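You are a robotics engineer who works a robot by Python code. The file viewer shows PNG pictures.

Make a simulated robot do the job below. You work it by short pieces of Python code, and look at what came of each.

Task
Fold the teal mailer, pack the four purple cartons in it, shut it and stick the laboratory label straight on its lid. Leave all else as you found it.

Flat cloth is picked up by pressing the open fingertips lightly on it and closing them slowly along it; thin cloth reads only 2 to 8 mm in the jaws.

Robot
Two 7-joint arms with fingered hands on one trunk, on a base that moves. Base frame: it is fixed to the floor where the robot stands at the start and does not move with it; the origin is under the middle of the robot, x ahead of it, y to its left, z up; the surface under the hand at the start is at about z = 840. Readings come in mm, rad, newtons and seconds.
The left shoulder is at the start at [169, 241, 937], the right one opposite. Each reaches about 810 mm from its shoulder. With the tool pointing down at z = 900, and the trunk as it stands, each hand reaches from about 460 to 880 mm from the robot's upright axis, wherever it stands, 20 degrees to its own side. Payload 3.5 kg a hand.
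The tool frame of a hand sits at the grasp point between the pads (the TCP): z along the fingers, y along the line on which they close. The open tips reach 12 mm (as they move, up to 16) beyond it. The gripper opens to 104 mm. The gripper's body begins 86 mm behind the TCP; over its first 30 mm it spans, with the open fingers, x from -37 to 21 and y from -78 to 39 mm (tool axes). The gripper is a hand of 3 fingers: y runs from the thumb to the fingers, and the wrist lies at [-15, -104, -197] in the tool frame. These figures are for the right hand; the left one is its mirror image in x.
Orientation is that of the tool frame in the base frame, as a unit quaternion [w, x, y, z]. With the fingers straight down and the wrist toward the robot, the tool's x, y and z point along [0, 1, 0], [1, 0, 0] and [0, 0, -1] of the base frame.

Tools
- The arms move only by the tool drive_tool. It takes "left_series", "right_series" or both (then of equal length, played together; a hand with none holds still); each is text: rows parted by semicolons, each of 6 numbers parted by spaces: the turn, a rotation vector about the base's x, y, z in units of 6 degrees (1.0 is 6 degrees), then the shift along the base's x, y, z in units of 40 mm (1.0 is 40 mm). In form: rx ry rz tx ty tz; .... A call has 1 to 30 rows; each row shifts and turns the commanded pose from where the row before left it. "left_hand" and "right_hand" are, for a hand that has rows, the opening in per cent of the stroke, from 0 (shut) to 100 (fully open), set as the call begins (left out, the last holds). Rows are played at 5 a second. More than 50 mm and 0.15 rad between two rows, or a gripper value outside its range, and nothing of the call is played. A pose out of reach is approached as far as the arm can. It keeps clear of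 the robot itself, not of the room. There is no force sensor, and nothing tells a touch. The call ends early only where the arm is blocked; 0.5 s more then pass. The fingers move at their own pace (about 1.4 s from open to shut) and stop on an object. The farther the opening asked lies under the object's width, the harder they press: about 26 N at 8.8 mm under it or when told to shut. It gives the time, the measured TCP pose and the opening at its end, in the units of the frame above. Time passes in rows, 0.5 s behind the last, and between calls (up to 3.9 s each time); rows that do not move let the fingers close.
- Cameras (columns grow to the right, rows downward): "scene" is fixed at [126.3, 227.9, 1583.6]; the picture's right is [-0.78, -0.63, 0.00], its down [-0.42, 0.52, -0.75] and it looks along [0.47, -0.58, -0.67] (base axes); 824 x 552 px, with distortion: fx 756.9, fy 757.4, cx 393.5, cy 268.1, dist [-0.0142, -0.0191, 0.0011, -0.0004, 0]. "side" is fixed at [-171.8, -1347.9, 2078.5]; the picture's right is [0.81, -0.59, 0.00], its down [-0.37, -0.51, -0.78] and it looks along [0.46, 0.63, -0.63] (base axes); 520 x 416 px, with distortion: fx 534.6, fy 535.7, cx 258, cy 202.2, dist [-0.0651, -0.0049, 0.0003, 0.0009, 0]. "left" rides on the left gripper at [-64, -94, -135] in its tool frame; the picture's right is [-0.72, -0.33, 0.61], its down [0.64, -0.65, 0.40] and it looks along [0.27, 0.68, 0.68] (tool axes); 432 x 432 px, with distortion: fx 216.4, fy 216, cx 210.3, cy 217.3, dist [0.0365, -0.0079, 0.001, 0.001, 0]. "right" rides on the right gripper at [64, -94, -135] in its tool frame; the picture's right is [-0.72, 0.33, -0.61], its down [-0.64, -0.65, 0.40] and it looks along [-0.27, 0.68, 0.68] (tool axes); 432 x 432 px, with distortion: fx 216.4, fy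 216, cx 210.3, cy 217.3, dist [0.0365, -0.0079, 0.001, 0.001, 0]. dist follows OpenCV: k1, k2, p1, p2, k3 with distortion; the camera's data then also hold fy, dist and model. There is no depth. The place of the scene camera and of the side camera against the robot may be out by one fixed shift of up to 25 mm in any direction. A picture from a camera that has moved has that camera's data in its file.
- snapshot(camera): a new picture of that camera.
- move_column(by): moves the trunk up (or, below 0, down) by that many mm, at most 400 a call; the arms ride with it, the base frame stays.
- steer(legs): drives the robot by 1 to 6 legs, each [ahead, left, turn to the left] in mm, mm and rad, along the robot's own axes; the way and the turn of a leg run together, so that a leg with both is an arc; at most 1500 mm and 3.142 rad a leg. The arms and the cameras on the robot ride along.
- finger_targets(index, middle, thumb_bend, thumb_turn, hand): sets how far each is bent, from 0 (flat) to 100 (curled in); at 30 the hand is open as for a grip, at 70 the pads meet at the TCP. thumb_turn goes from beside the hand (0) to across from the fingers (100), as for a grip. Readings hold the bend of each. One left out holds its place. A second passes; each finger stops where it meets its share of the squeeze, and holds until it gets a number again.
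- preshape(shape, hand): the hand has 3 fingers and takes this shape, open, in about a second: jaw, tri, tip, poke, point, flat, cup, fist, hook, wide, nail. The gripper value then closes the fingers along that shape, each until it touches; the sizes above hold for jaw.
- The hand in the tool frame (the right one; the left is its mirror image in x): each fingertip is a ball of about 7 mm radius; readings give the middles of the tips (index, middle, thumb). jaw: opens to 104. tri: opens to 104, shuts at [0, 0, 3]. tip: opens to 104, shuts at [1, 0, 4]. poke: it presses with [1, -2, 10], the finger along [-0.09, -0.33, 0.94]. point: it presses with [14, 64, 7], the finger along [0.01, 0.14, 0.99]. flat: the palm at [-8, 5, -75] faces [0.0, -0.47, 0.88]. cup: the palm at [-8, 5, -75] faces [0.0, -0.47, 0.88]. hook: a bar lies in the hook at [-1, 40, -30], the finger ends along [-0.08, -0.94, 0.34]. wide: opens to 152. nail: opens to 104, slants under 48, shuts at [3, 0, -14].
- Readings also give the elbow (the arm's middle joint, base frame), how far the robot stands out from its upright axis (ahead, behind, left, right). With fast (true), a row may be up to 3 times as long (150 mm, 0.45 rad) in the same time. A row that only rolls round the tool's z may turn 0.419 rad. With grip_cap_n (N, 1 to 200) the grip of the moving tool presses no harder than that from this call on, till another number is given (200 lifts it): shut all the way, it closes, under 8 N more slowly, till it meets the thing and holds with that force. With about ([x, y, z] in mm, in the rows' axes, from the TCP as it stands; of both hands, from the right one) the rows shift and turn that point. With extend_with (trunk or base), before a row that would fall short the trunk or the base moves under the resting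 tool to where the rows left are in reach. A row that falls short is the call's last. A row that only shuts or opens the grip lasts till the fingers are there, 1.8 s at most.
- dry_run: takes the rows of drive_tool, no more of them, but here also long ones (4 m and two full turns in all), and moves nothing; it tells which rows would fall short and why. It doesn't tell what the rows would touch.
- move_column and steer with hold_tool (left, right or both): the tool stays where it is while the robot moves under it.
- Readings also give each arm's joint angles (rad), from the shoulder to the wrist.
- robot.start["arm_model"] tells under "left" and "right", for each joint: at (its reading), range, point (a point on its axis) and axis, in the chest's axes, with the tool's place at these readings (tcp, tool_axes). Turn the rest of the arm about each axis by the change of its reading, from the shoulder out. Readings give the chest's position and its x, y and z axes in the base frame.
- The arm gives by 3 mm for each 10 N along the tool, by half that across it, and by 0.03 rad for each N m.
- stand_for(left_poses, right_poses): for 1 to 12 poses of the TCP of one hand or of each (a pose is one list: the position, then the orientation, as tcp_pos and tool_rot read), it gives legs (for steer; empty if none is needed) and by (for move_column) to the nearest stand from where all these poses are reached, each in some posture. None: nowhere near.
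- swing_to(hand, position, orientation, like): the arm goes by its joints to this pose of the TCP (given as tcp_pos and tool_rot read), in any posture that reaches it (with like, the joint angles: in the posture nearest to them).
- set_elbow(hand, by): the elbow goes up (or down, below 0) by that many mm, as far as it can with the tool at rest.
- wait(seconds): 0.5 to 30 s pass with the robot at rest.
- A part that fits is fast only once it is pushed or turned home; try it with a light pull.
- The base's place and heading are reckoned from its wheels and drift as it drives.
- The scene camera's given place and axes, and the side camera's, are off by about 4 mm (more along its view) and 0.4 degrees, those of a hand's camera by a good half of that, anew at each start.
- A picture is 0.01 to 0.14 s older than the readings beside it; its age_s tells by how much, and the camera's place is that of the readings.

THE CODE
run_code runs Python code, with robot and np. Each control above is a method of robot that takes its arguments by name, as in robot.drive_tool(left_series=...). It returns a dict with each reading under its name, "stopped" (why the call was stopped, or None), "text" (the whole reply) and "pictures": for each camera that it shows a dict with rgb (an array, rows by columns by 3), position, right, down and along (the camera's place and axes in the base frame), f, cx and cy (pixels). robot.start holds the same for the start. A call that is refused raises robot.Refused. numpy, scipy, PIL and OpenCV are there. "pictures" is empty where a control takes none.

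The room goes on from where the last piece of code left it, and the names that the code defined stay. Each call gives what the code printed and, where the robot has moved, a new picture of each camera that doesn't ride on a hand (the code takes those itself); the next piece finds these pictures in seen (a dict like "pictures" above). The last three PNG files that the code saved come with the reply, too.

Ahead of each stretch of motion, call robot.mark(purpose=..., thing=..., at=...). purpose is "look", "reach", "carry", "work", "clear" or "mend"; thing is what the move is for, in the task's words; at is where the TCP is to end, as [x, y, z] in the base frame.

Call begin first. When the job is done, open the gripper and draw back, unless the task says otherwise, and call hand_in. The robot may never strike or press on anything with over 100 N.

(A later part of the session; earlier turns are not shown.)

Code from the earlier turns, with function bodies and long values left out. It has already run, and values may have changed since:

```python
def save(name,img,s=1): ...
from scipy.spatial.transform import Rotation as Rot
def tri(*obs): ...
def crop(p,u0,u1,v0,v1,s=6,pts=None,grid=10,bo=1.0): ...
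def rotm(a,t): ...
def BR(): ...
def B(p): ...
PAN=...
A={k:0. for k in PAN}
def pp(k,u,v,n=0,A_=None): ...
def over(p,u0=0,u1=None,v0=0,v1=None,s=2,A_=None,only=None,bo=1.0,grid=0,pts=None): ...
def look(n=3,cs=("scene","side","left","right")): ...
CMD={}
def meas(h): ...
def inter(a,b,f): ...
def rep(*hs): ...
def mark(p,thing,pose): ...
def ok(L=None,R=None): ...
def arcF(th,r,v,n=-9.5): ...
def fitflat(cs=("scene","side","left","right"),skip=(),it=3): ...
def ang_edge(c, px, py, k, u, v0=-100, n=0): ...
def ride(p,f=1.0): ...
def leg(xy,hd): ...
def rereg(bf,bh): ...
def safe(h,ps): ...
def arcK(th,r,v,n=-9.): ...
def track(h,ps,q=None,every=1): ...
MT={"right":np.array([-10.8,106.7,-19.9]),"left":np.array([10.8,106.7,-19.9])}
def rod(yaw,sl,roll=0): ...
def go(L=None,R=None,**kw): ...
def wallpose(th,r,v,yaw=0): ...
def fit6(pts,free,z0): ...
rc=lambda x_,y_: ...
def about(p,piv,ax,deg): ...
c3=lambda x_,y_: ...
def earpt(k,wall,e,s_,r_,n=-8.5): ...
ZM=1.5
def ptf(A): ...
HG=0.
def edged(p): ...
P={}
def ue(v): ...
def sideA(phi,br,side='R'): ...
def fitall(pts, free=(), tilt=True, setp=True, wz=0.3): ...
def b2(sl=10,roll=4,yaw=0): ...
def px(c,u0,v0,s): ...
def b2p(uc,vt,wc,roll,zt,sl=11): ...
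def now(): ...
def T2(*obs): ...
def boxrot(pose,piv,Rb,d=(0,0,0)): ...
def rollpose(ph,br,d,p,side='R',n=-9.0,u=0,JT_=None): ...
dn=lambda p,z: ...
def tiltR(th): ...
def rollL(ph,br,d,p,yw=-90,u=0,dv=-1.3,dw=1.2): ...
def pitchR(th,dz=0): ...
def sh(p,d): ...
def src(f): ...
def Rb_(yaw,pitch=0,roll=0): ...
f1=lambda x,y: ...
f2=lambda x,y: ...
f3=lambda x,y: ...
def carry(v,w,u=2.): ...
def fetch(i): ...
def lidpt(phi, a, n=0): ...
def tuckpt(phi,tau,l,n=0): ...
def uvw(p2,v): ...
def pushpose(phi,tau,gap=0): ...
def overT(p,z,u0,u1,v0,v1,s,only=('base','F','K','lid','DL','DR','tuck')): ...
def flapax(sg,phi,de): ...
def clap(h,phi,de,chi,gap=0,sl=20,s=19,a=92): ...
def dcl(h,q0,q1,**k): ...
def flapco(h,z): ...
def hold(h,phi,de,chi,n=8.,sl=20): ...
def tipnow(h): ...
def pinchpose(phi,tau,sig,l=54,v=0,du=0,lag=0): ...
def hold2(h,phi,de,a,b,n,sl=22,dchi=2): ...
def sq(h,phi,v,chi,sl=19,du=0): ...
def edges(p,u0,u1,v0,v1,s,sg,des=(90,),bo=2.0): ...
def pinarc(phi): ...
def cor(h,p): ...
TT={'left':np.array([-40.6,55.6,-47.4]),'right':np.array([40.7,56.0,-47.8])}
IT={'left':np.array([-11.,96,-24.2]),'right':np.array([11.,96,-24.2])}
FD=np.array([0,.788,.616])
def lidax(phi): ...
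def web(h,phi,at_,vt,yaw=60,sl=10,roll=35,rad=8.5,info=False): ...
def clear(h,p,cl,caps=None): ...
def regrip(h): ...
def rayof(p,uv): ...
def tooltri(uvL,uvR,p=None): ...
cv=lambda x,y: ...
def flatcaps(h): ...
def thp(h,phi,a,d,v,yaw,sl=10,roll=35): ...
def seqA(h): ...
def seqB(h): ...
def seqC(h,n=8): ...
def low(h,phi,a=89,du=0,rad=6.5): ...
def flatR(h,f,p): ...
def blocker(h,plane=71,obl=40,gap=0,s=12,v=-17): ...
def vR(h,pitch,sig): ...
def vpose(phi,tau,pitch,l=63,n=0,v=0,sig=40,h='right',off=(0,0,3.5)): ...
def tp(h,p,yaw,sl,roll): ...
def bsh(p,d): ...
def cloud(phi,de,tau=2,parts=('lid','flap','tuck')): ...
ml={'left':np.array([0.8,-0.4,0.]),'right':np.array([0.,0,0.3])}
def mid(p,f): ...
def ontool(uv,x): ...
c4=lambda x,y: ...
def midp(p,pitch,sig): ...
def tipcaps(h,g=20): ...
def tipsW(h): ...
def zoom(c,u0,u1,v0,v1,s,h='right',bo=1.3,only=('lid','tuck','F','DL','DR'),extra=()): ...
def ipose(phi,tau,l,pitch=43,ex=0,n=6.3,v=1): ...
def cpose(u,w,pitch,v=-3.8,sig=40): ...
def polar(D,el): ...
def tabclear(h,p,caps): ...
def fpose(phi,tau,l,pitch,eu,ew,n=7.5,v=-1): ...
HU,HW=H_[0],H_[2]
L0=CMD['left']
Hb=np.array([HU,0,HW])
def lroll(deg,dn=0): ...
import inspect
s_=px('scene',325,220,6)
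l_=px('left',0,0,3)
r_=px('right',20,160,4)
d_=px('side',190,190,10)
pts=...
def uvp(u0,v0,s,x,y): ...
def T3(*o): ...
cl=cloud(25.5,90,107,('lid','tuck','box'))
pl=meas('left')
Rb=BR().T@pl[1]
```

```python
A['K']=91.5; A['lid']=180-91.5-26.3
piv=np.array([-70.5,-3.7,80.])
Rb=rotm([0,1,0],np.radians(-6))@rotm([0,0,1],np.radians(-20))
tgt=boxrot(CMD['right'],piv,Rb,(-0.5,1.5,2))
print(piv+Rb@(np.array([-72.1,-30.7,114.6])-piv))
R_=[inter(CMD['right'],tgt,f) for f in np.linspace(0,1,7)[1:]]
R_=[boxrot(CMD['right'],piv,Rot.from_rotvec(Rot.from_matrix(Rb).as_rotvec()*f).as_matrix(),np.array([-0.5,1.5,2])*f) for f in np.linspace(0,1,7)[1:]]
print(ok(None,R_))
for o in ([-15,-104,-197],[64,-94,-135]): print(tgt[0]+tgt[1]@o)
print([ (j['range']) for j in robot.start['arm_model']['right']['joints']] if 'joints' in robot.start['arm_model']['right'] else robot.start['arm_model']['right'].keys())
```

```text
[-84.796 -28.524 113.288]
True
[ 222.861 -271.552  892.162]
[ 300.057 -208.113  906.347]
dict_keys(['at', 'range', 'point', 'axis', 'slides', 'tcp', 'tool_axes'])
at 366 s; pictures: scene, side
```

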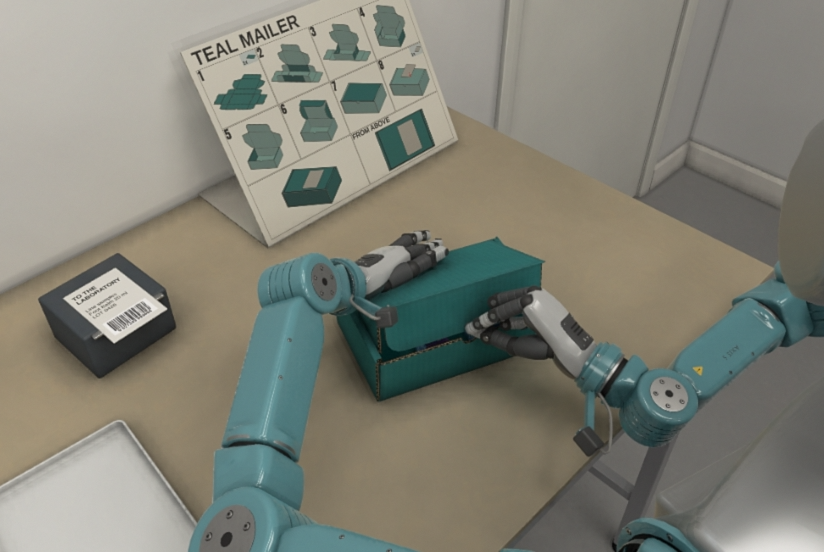

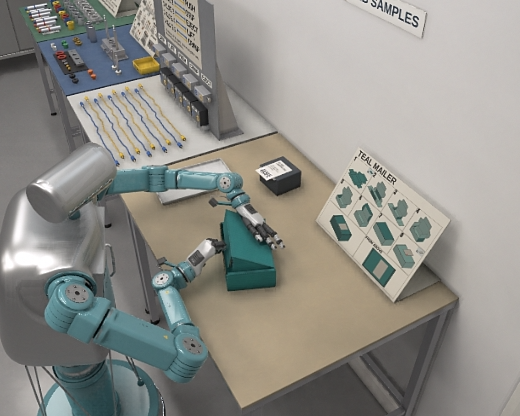

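```python
mark('work','tuck of the teal mailer',R_[-1])
go(None,R_)
rep(); look(3)
save('a.png',crop(P['scene'],325,565,220,410,5,grid=0,bo=1.3))
save('b.png',np.hstack([P['left']['rgb'],P['right']['rgb']]),2)
```

```text
t 367.5 ["right joints allow a turn about the tool's z of: [1.396, -2.967]"]
right tcp(box) [-75.624  -0.368  88.4  ] err [-2.952 -0.487 -5.253] rot [-0.39   0.9    0.108] open 0.0 tip bend [73.0, 100.0, 70.0, 100.0] 
   tips(box) [[-79.0, 3.6, 82.5], [-125.0, -29.3, 102.1], [-75.4, -3.3, 76.9]] tips(tool) [[2.8, -7.3, 0.3], [-8.8, -1.9, -58.2], [-6.1, -9.8, 2.7]] 
   q [1.136, 0.129, -1.726, 1.881, -1.0, -1.695, 1.847] elbow [-217.164 -337.032   70.8  ]
left tcp(box) [20.813 26.543 35.1  ] err [ 3.241  1.675 15.829] rot [ 1.92   0.938 -0.265] open 0.0 flat bend [2.0, 0.0, 70.0, 0.0] 
   tips(box) [[82.5, -30.3, 81.6], [107.3, -24.0, 77.7], [37.0, -14.0, 105.9]] tips(tool) [[-11.2, 93.2, -19.7], [11.1, 106.4, -20.3], [-40.2, 56.2, -46.3]] 
   q [1.227, 0.618, -0.913, 1.445, 1.627, -0.953, -0.227] elbow [-286.784  305.579  131.   ]
right tcp(box) [-75.624  -0.368  88.4  ] err [-2.952 -0.487 -5.253] rot [-0.39   0.9    0.108] open 0.0 tip bend [73.0, 100.0, 70.0, 100.0] 
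   tips(box) [[-79.0, 3.6, 82.5], [-125.0, -29.3, 102.1], [-75.4, -3.3, 76.9]] tips(tool) [[2.8, -7.3, 0.3], [-8.8, -1.9, -58.2], [-6.1, -9.8, 2.7]] 
   q [1.136, 0.129, -1.726, 1.881, -1.0, -1.695, 1.847] elbow [-217.164 -337.032   70.8  ]
at 370 s; pictures: scene, side, a.png, b.png
```

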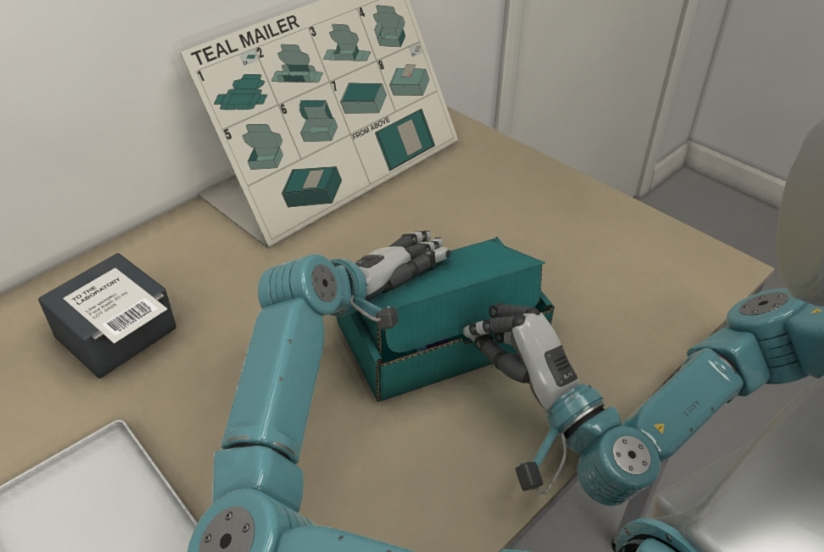

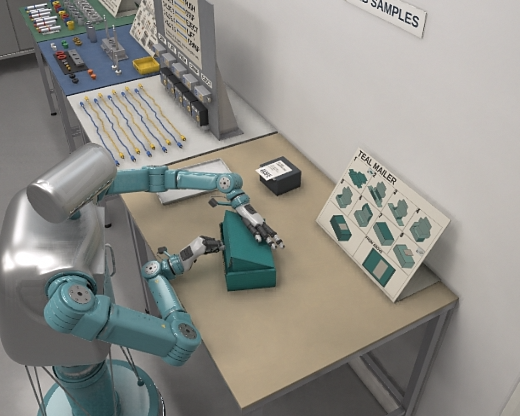

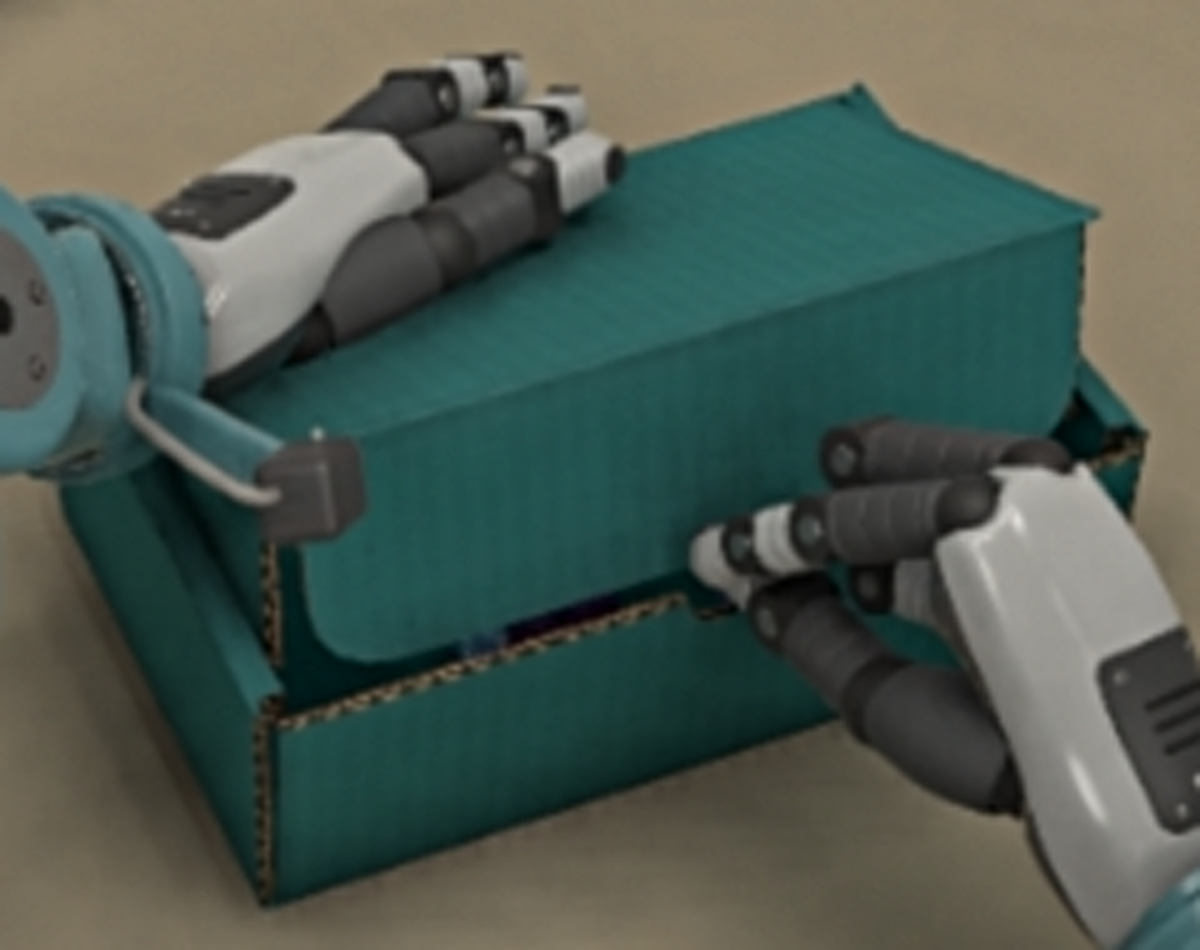

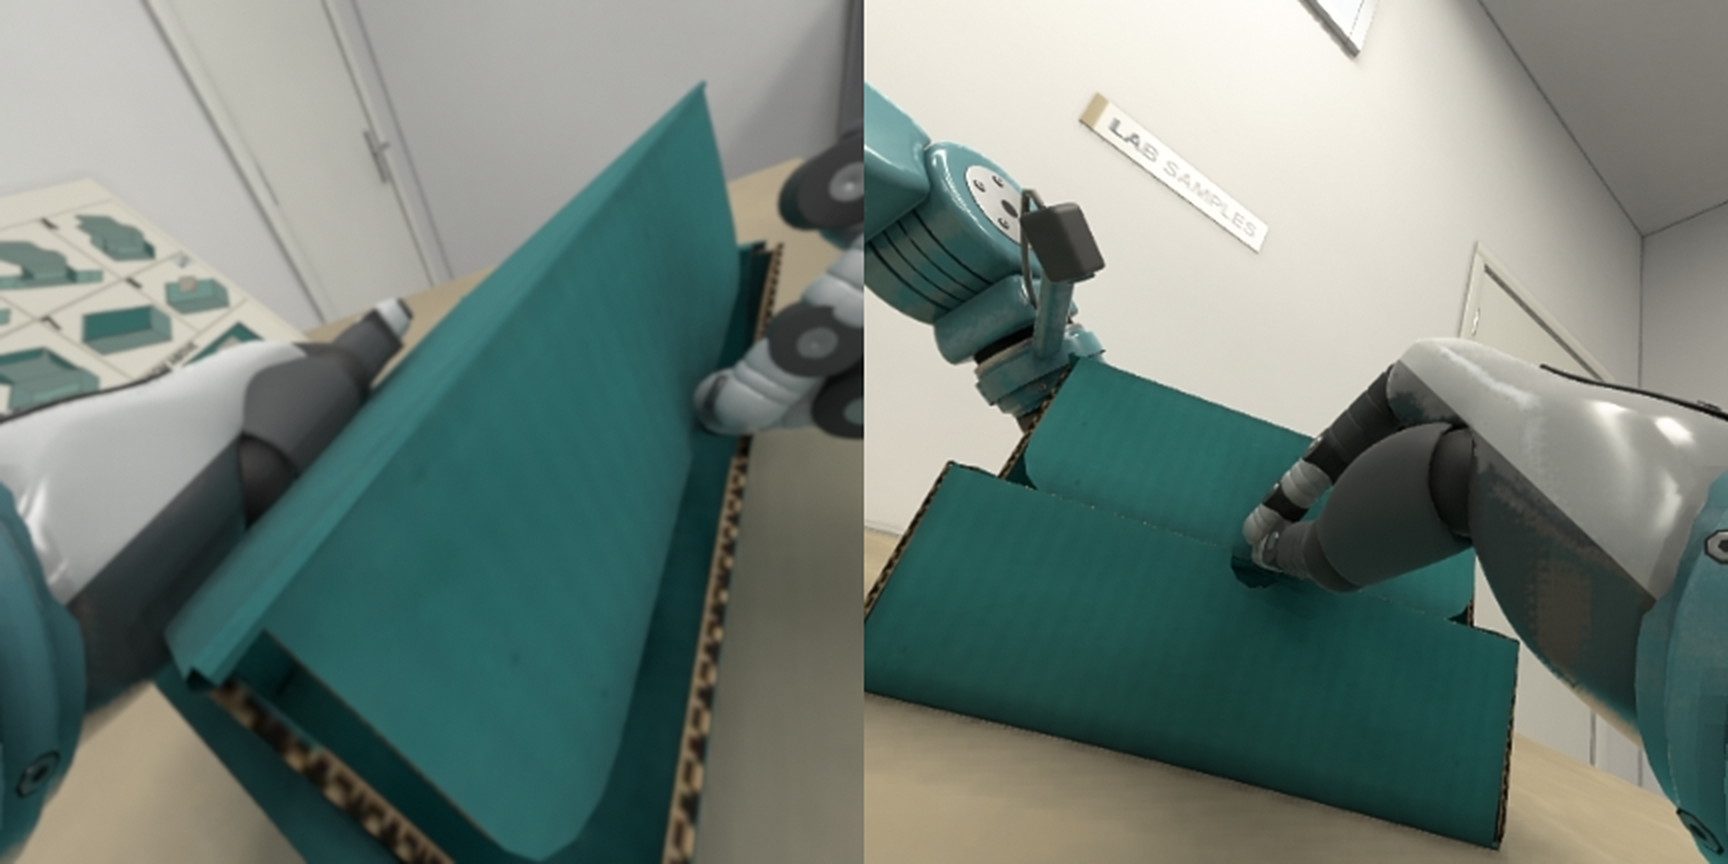

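```python
R_=[bsh(CMD['right'],np.array([0,4,-10.])*f) for f in np.linspace(0,1,5)[1:]]
mark('work','tuck of the teal mailer',R_[-1])
go(None,R_,quiet=True)
rep(); look(3)
save('a.png',crop(P['scene'],325,565,220,410,5,grid=0,bo=1.3))
save('b.png',np.hstack([P['left']['rgb'],P['right']['rgb']]),2)
```

```text
left tcp(box) [19.884 25.336 32.9  ] err [ 2.312  0.468 13.629] rot [ 1.699  0.652 -0.172] open 0.0 flat bend [1.0, 0.0, 70.0, 0.0] 
   tips(box) [[81.3, -29.8, 80.9], [106.2, -24.9, 76.2], [36.8, -14.9, 104.4]] tips(tool) [[-10.6, 92.5, -21.2], [11.1, 106.4, -20.3], [-39.7, 57.0, -46.8]] 
   q [1.216, 0.621, -0.911, 1.454, 1.625, -0.941, -0.227] elbow [-286.645  304.511  131.4  ]
right tcp(box) [-76.75    2.669  79.7  ] err [-4.078 -1.451 -3.953] rot [-0.311  0.954 -0.019] open 0.0 tip bend [75.0, 100.0, 71.0, 100.0] 
   tips(box) [[-83.7, 7.1, 70.9], [-126.2, -26.2, 93.4], [-75.6, -1.6, 71.3]] tips(tool) [[3.4, -11.4, -1.8], [-8.8, -1.9, -58.2], [-6.7, -6.4, 2.0]] 
   q [1.121, 0.119, -1.731, 1.852, -1.012, -1.689, 1.864] elbow [-220.661 -336.926   65.8  ]
at 372 s; pictures: scene, side, a.png, b.png
```

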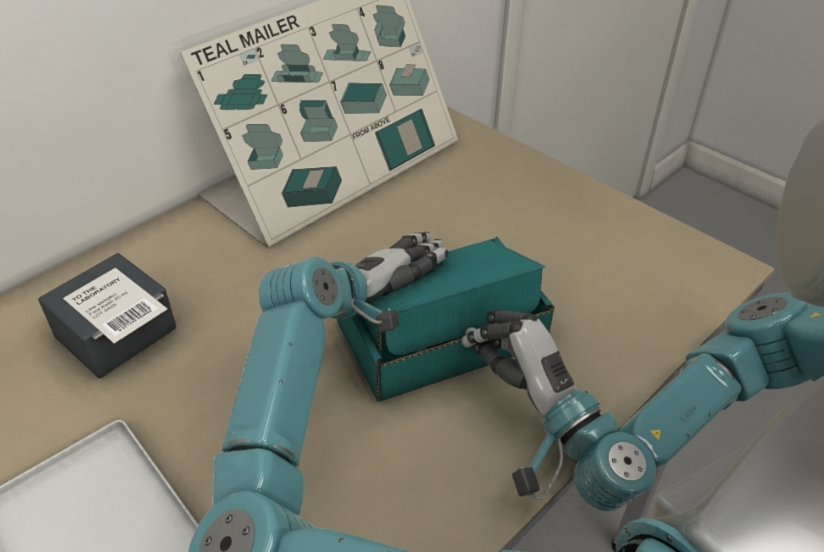

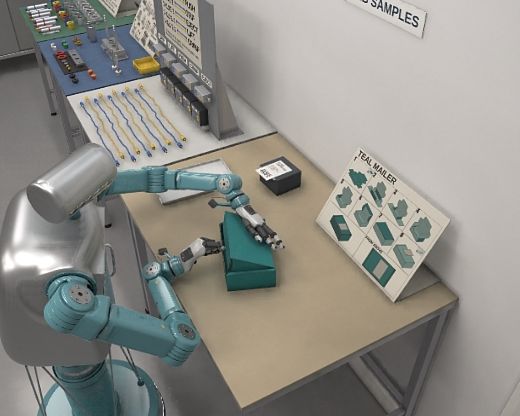

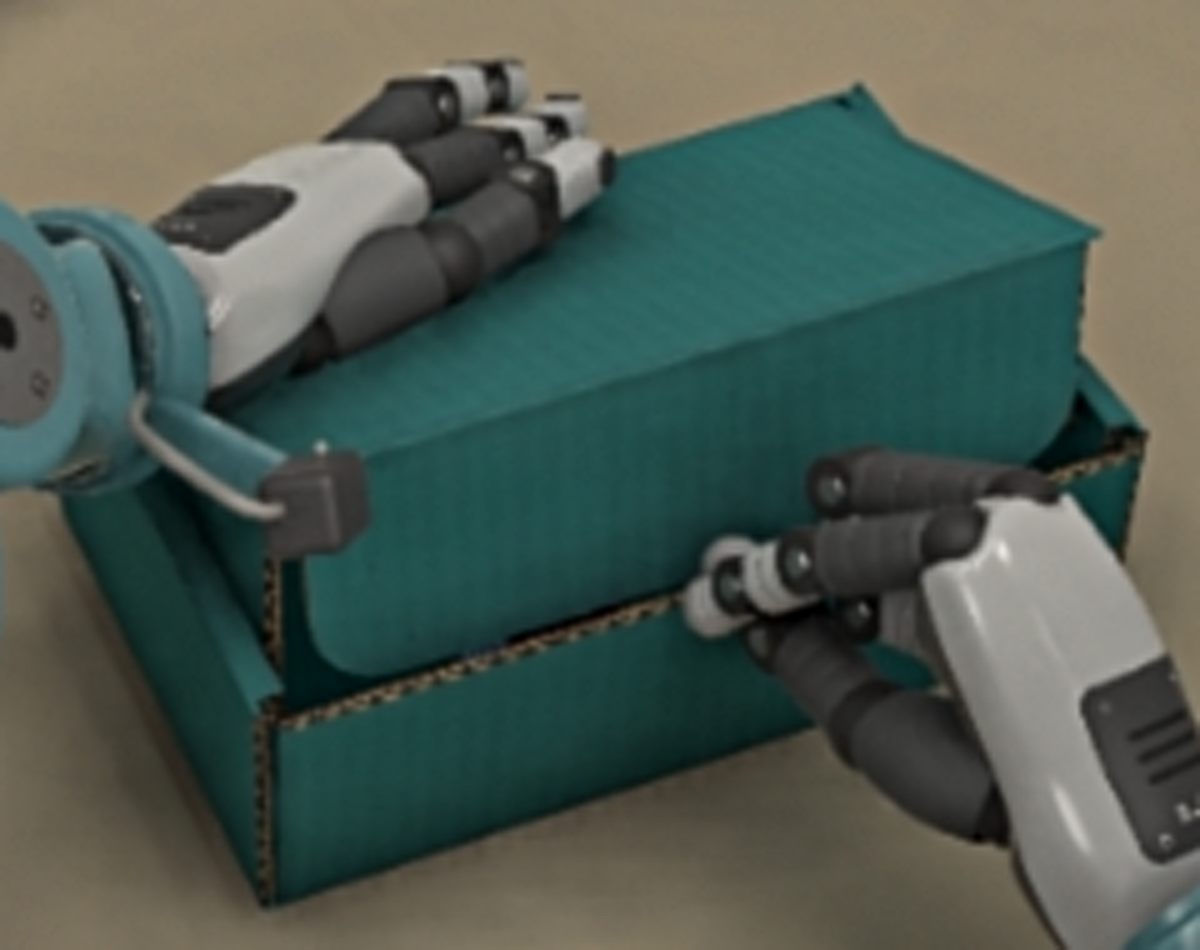

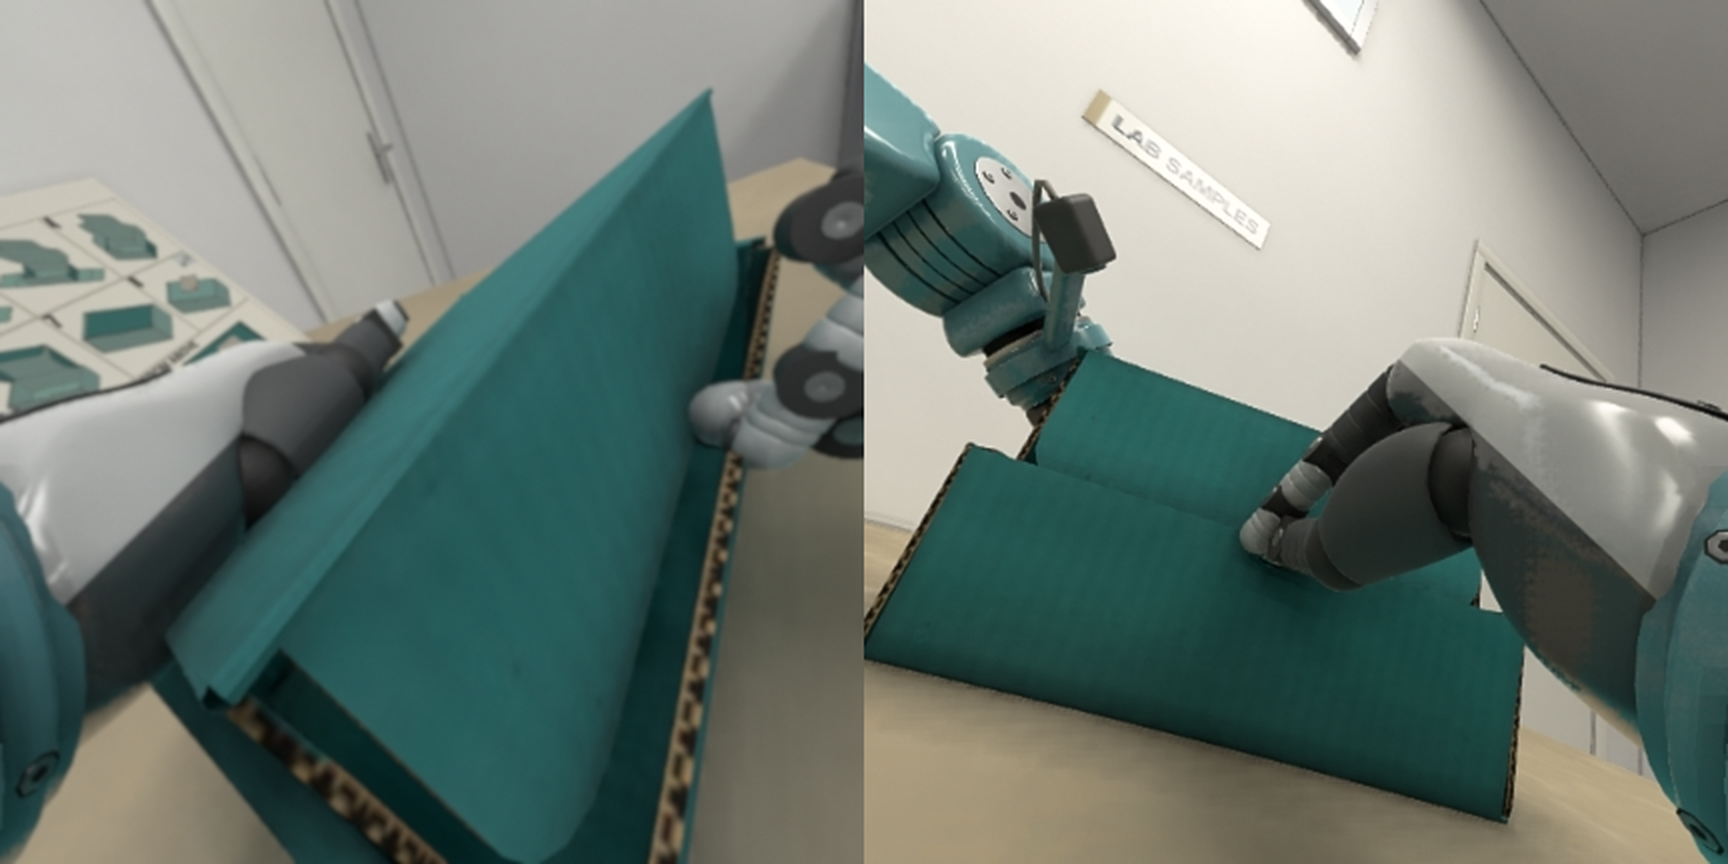

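```python
s_=px('scene',325,220,5); l_=px('left',0,0,2); r_=px('right',-432,0,2)
print('lid FL',T3(('left',uvp(0,0,2,228,702)),('right',uvp(-432,0,2,1084,351))))
print('lid FR',T3(('left',uvp(0,0,2,711,90)),('scene',uvp(325,220,5,1102,233))))
pts=[s_('F',-143,114,0,275,722),s_('F',-143,-114,0,1143,440),s_('lid',284,-106,-1.5,1102,233),s_('OR',73,-189,-1.5,860,83),s_('OL',-73,117.5,-1.5,262,906),s_('tuck',349,85,-1.5,372,678),
 l_('lid',284,106,-1.5,228,700),l_('lid',284,-106,-1.5,711,90),l_('F',-143,-114,0,778,240),
 r_('F',-143,114,-1.5,972,447),r_('F',-143,-114,-1.5,1528,615),r_('F',-72,-114,-1.5,1503,822),r_('lid',284,106,-1.5,1084,351)]
z=fitall(pts,free=('lid','tuck','F'),tilt=True)
print('phi',180-A['K']-A['lid'])
for nm,a in dict(tuckedge=('tuck',349,0,-1.5),wall=('F',-143,0,1.5),lidfront=('lid',284,0,0),hinge=('lid',143,0,0)).items(): print(nm,pp(*a))
save('a.png',crop(P['right'],40,360,160,340,4,grid=0,bo=1.8))
save('b.png',np.hstack([over(P['left'],s=2,only=('lid','tuck','F')),over(P['right'],s=2,only=('lid','tuck','F'))]))
```

```text
lid FL (array([-56.6, 106.7, 128.5]), array([1.6, 1.6]))
lid FR (array([ -57. , -106.6,  129.3]), array([0.8, 0.8]))
d [ 0.   1.  -1.3] yaw/pitch/roll [ 0.1  0.7 -0.5] {'lid': 65.1, 'tuck': 107.1, 'F': 85.8}
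res [('scF', [-2.2, 0.5]), ('sclid', [-2.1, -0.7]), ('scOL', [-1.9, 0.6]), ('leF', [0.5, -1.6]), ('riF', [-0.8, 2.9]), ('rilid', [-3.6, -1.1])]
{'O': array([ 501.779, -349.671,  840.   ]), 'ang': np.float64(-0.5089094628607301)}
phi 23.360113783066595
tuckedge [-67.889   0.     63.936]
wall [-75.704   0.     72.419]
lidfront [-59.301   0.    128.383]
hinge [70.141  0.    72.476]
at 372 s; pictures: a.png, b.png
```

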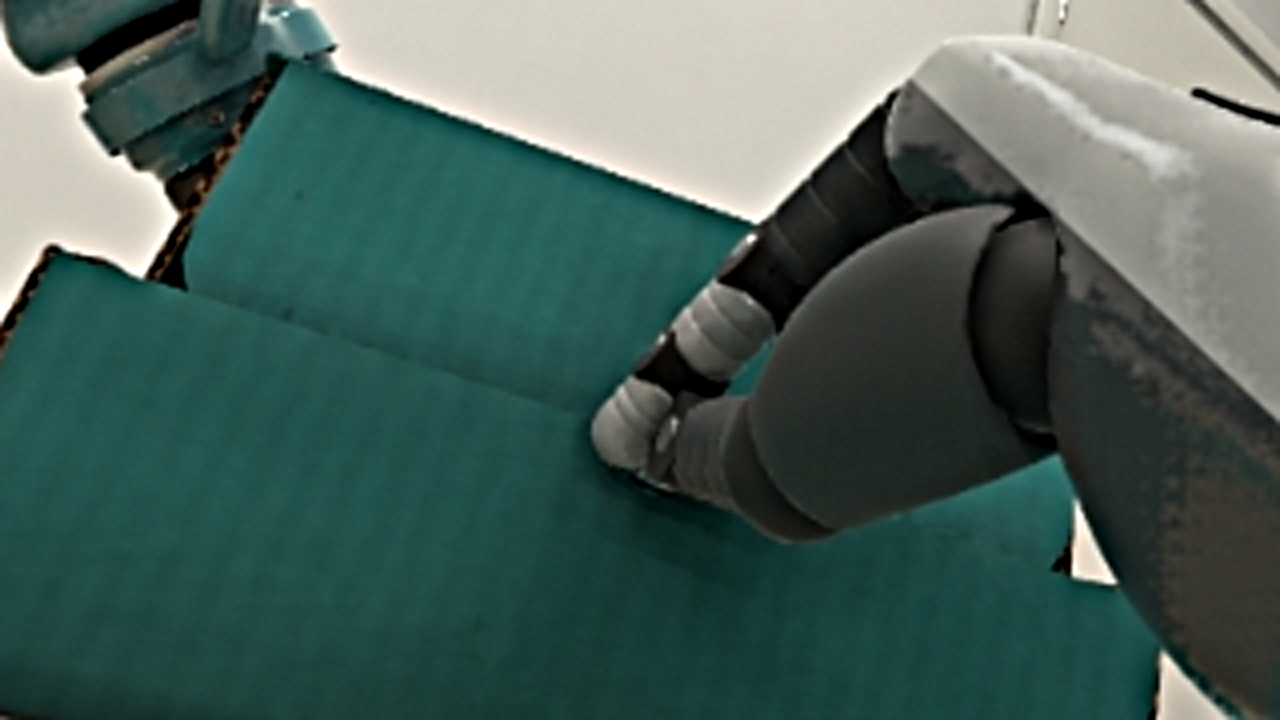

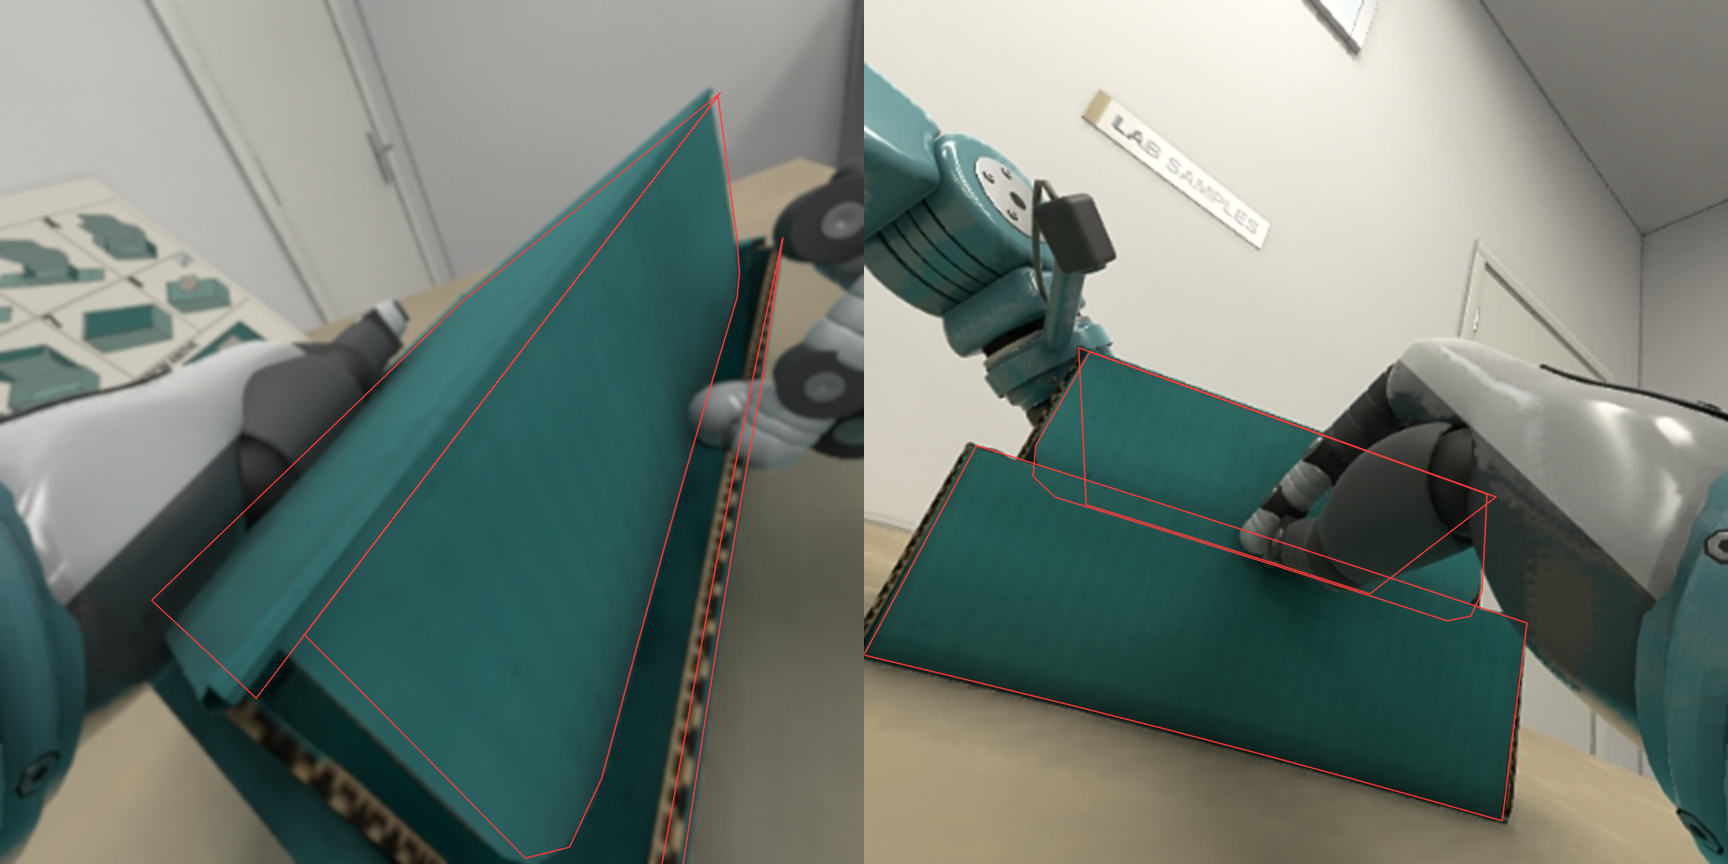

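```python
c=CMD['right']
R_=[bsh(c,d) for d in [(-4,-1,-1.5),(-9,-2,-3),(-15,-2,-3.5),(-22,-2,-2),(-30,-2,3)]]
mark('clear','tuck of the teal mailer',R_[-1])
go(None,R_,quiet=True)
rep(); look(3)
save('a.png',crop(P['scene'],325,565,220,410,5,grid=0,bo=1.3))
save('b.png',np.hstack([P['left']['rgb'],P['right']['rgb']]),2)
```

```text
left tcp(box) [19.397 23.156 31.9  ] err [ 1.829 -0.721 12.629] rot [1.558 0.142 0.075] open 0.0 flat bend [1.0, 0.0, 70.0, 0.0] 
   tips(box) [[80.6, -31.7, 80.6], [105.5, -26.7, 76.1], [35.8, -16.9, 103.6]] tips(tool) [[-10.6, 92.5, -21.2], [11.1, 106.4, -20.3], [-39.7, 57.0, -46.8]] 
   q [1.204, 0.627, -0.913, 1.47, 1.613, -0.922, -0.223] elbow [-287.221  303.031  129.9  ]
right tcp(box) [-103.305    1.304   83.6  ] err [-0.605  0.069 -3.053] rot [0.002 0.486 0.173] open 0.0 tip bend [75.0, 100.0, 71.0, 100.0] 
   tips(box) [[-110.2, 5.8, 74.8], [-152.8, -27.7, 96.7], [-101.8, -4.6, 77.4]] tips(tool) [[3.4, -11.4, -1.8], [-8.8, -1.9, -58.2], [-7.6, -4.0, 1.0]] 
   q [1.021, 0.112, -1.696, 1.908, -1.117, -1.682, 1.772] elbow [-238.579 -335.026   46.6  ]
at 373 s; pictures: scene, side, a.png, b.png
```

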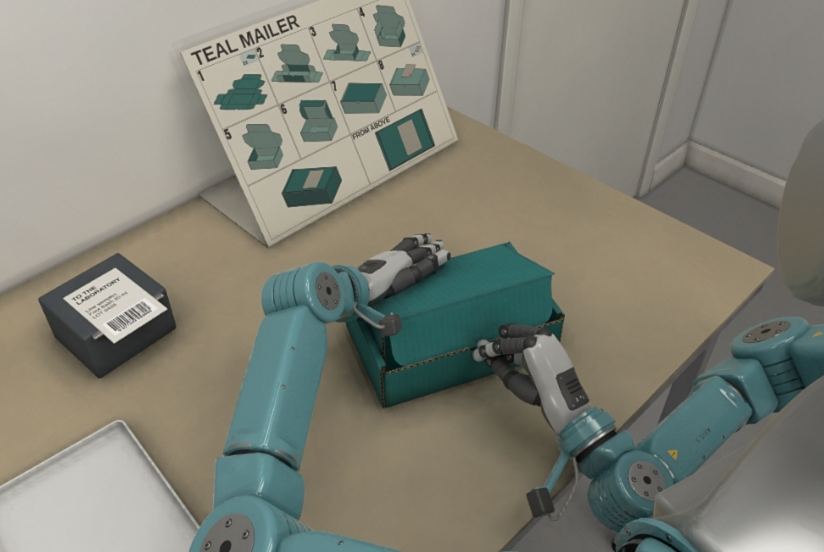

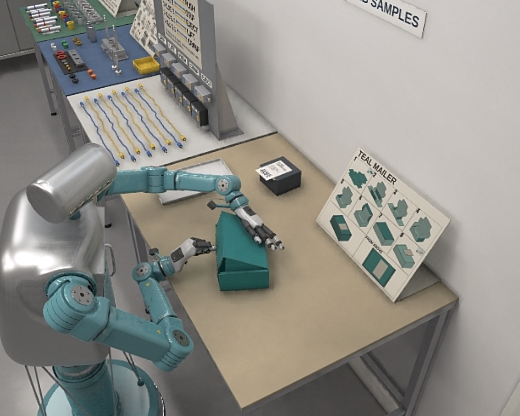

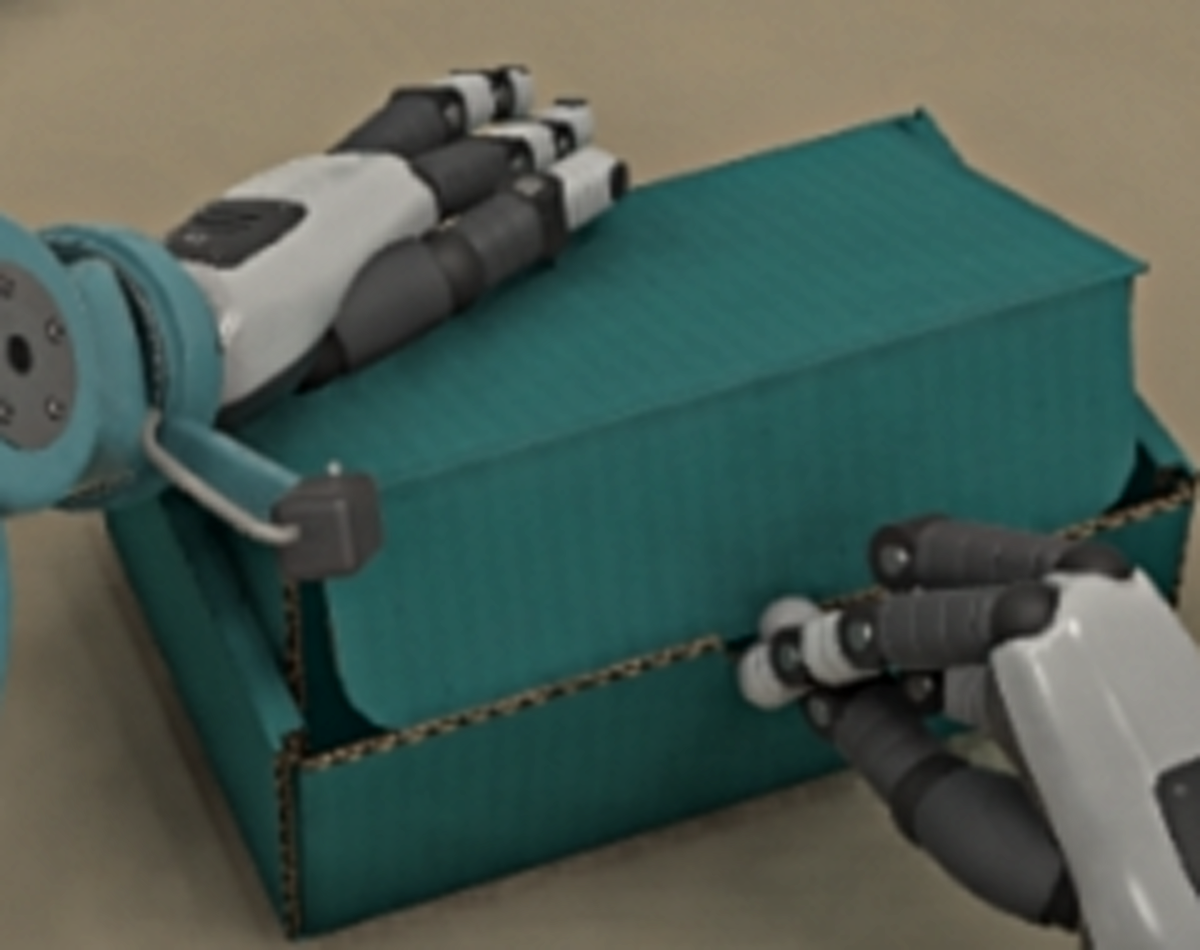

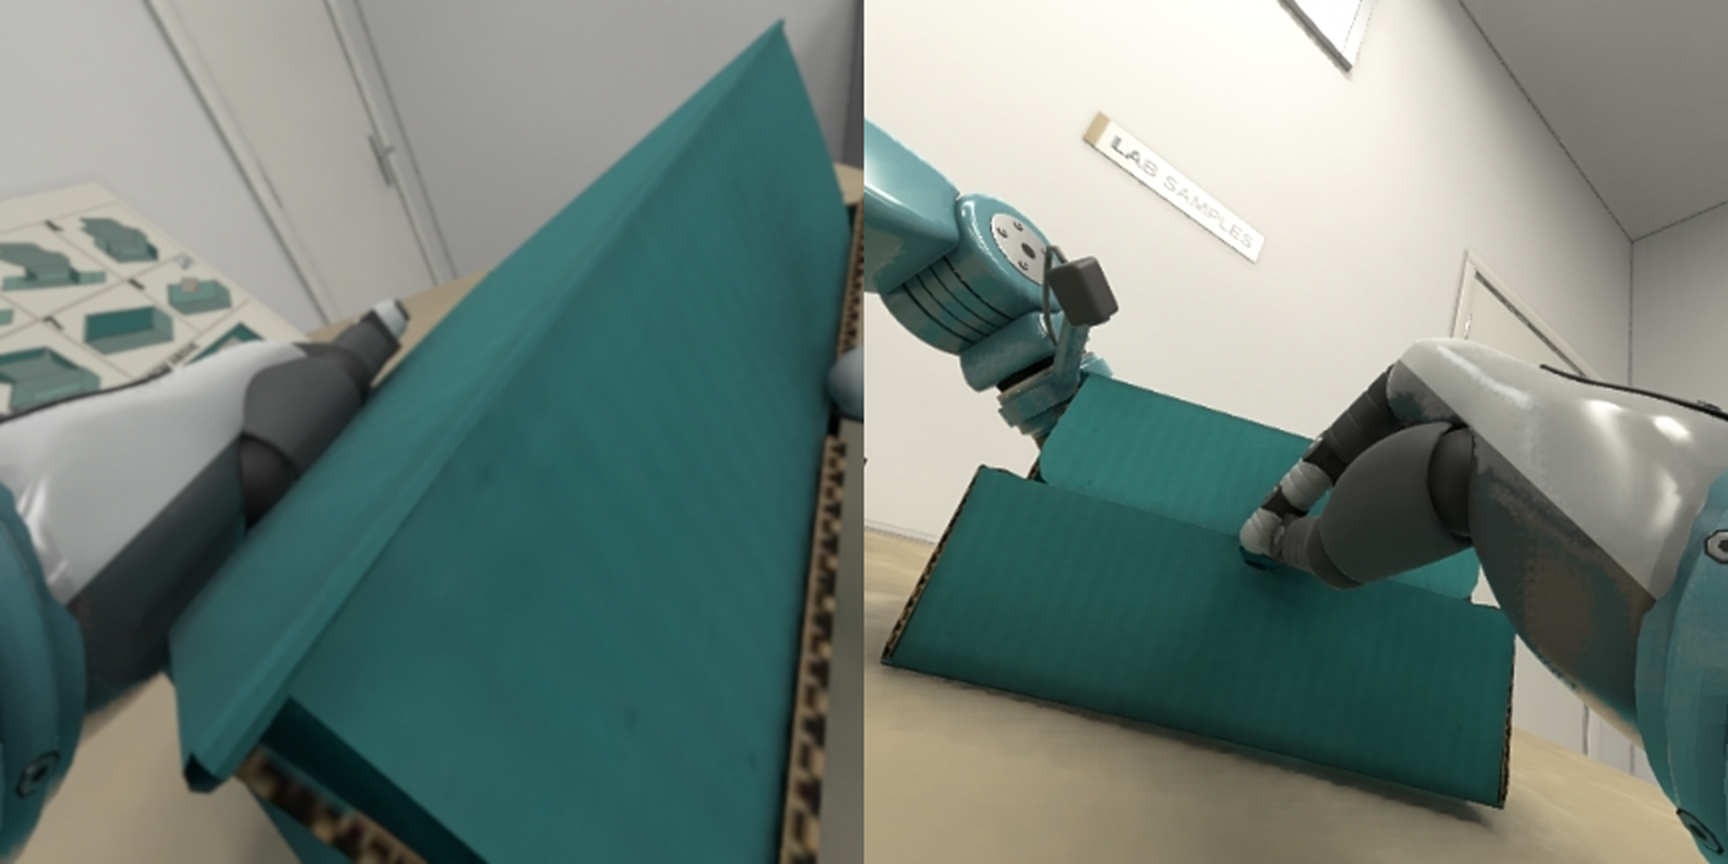

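```python
pts=[s_('F',-143,114,0,303,765),s_('F',-143,-114,0,1193,485),s_('lid',284,-106,-1.5,1149,267),s_('OR',73,-189,-1.5,921,108),s_('OL',-73,117.5,-1.5,288,939),s_('F',-143,12,0,718,640),
 l_('lid',284,106,-1.5,222,778),l_('lid',284,-106,-1.5,783,19),l_('F',-143,12,0,833,437),
 r_('F',-143,114,-1.5,984,467),r_('F',-143,-114,-1.5,1514,608),r_('F',-72,-114,-1.5,1500,808),r_('F',-72,114,-1.5,890,665),r_('lid',284,106,-1.5,1086,372)]
z=fitall(pts,free=('lid','F'),tilt=True)
A['tuck']=97
print('phi',180-A['K']-A['lid'])
print('lid FL',T3(('left',uvp(0,0,2,222,778)),('right',uvp(-432,0,2,1086,372))))
print('lid FR',T3(('left',uvp(0,0,2,783,19)),('scene',uvp(325,220,5,1149,267))))
print('F TL',T3(('scene',uvp(325,220,5,303,765)),('right',uvp(-432,0,2,984,467))))
print('F TR',T3(('scene',uvp(325,220,5,1193,485)),('right',uvp(-432,0,2,1514,608))))
print('F BL',T3(('scene',uvp(325,220,5,296,940)),('right',uvp(-432,0,2,890,665))))
rep()
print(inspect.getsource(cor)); 
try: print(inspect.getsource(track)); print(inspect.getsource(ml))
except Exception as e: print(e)
save('a.png',over(P['side'],190,300,190,300,10,only=('lid','tuck','F','OR')))
save('b.png',np.hstack([over(P['left'],s=2,only=('lid','tuck','F')),over(P['right'],s=2,only=('lid','tuck','F'))]))
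save('c.png',crop(P['right'],0,340,160,420,4,grid=0,bo=1.6))
```

```text
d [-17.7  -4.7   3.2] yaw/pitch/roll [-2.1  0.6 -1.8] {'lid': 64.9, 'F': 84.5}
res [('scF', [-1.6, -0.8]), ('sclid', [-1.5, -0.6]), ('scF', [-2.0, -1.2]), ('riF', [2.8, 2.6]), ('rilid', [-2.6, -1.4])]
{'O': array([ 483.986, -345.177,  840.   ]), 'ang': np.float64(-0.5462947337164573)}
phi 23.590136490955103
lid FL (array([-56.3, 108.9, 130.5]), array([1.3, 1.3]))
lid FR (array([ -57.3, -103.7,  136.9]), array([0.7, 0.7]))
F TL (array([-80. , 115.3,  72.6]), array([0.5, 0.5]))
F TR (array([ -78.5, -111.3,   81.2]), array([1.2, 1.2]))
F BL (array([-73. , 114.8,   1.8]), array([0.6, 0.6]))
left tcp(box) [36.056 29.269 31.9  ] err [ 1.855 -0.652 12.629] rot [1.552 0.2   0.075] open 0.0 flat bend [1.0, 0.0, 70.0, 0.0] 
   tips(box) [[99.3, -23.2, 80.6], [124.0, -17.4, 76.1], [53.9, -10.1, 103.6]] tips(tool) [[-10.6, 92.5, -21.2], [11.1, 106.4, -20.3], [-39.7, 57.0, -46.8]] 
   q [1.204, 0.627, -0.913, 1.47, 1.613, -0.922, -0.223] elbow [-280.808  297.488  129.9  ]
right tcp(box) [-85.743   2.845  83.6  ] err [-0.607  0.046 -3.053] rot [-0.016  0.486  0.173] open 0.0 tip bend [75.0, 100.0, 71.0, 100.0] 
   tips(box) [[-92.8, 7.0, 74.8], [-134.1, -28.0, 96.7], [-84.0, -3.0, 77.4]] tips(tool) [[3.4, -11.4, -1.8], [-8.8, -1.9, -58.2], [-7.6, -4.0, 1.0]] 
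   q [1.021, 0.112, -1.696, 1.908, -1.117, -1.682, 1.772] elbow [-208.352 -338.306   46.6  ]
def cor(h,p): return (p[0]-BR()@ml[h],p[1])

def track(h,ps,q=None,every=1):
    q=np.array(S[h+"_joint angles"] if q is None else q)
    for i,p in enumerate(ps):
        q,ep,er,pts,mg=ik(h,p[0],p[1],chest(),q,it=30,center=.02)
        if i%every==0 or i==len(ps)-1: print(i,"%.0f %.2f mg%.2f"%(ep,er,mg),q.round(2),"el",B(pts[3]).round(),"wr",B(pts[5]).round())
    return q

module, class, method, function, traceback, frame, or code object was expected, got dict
at 373 s; pictures: a.png, b.png, c.png
```

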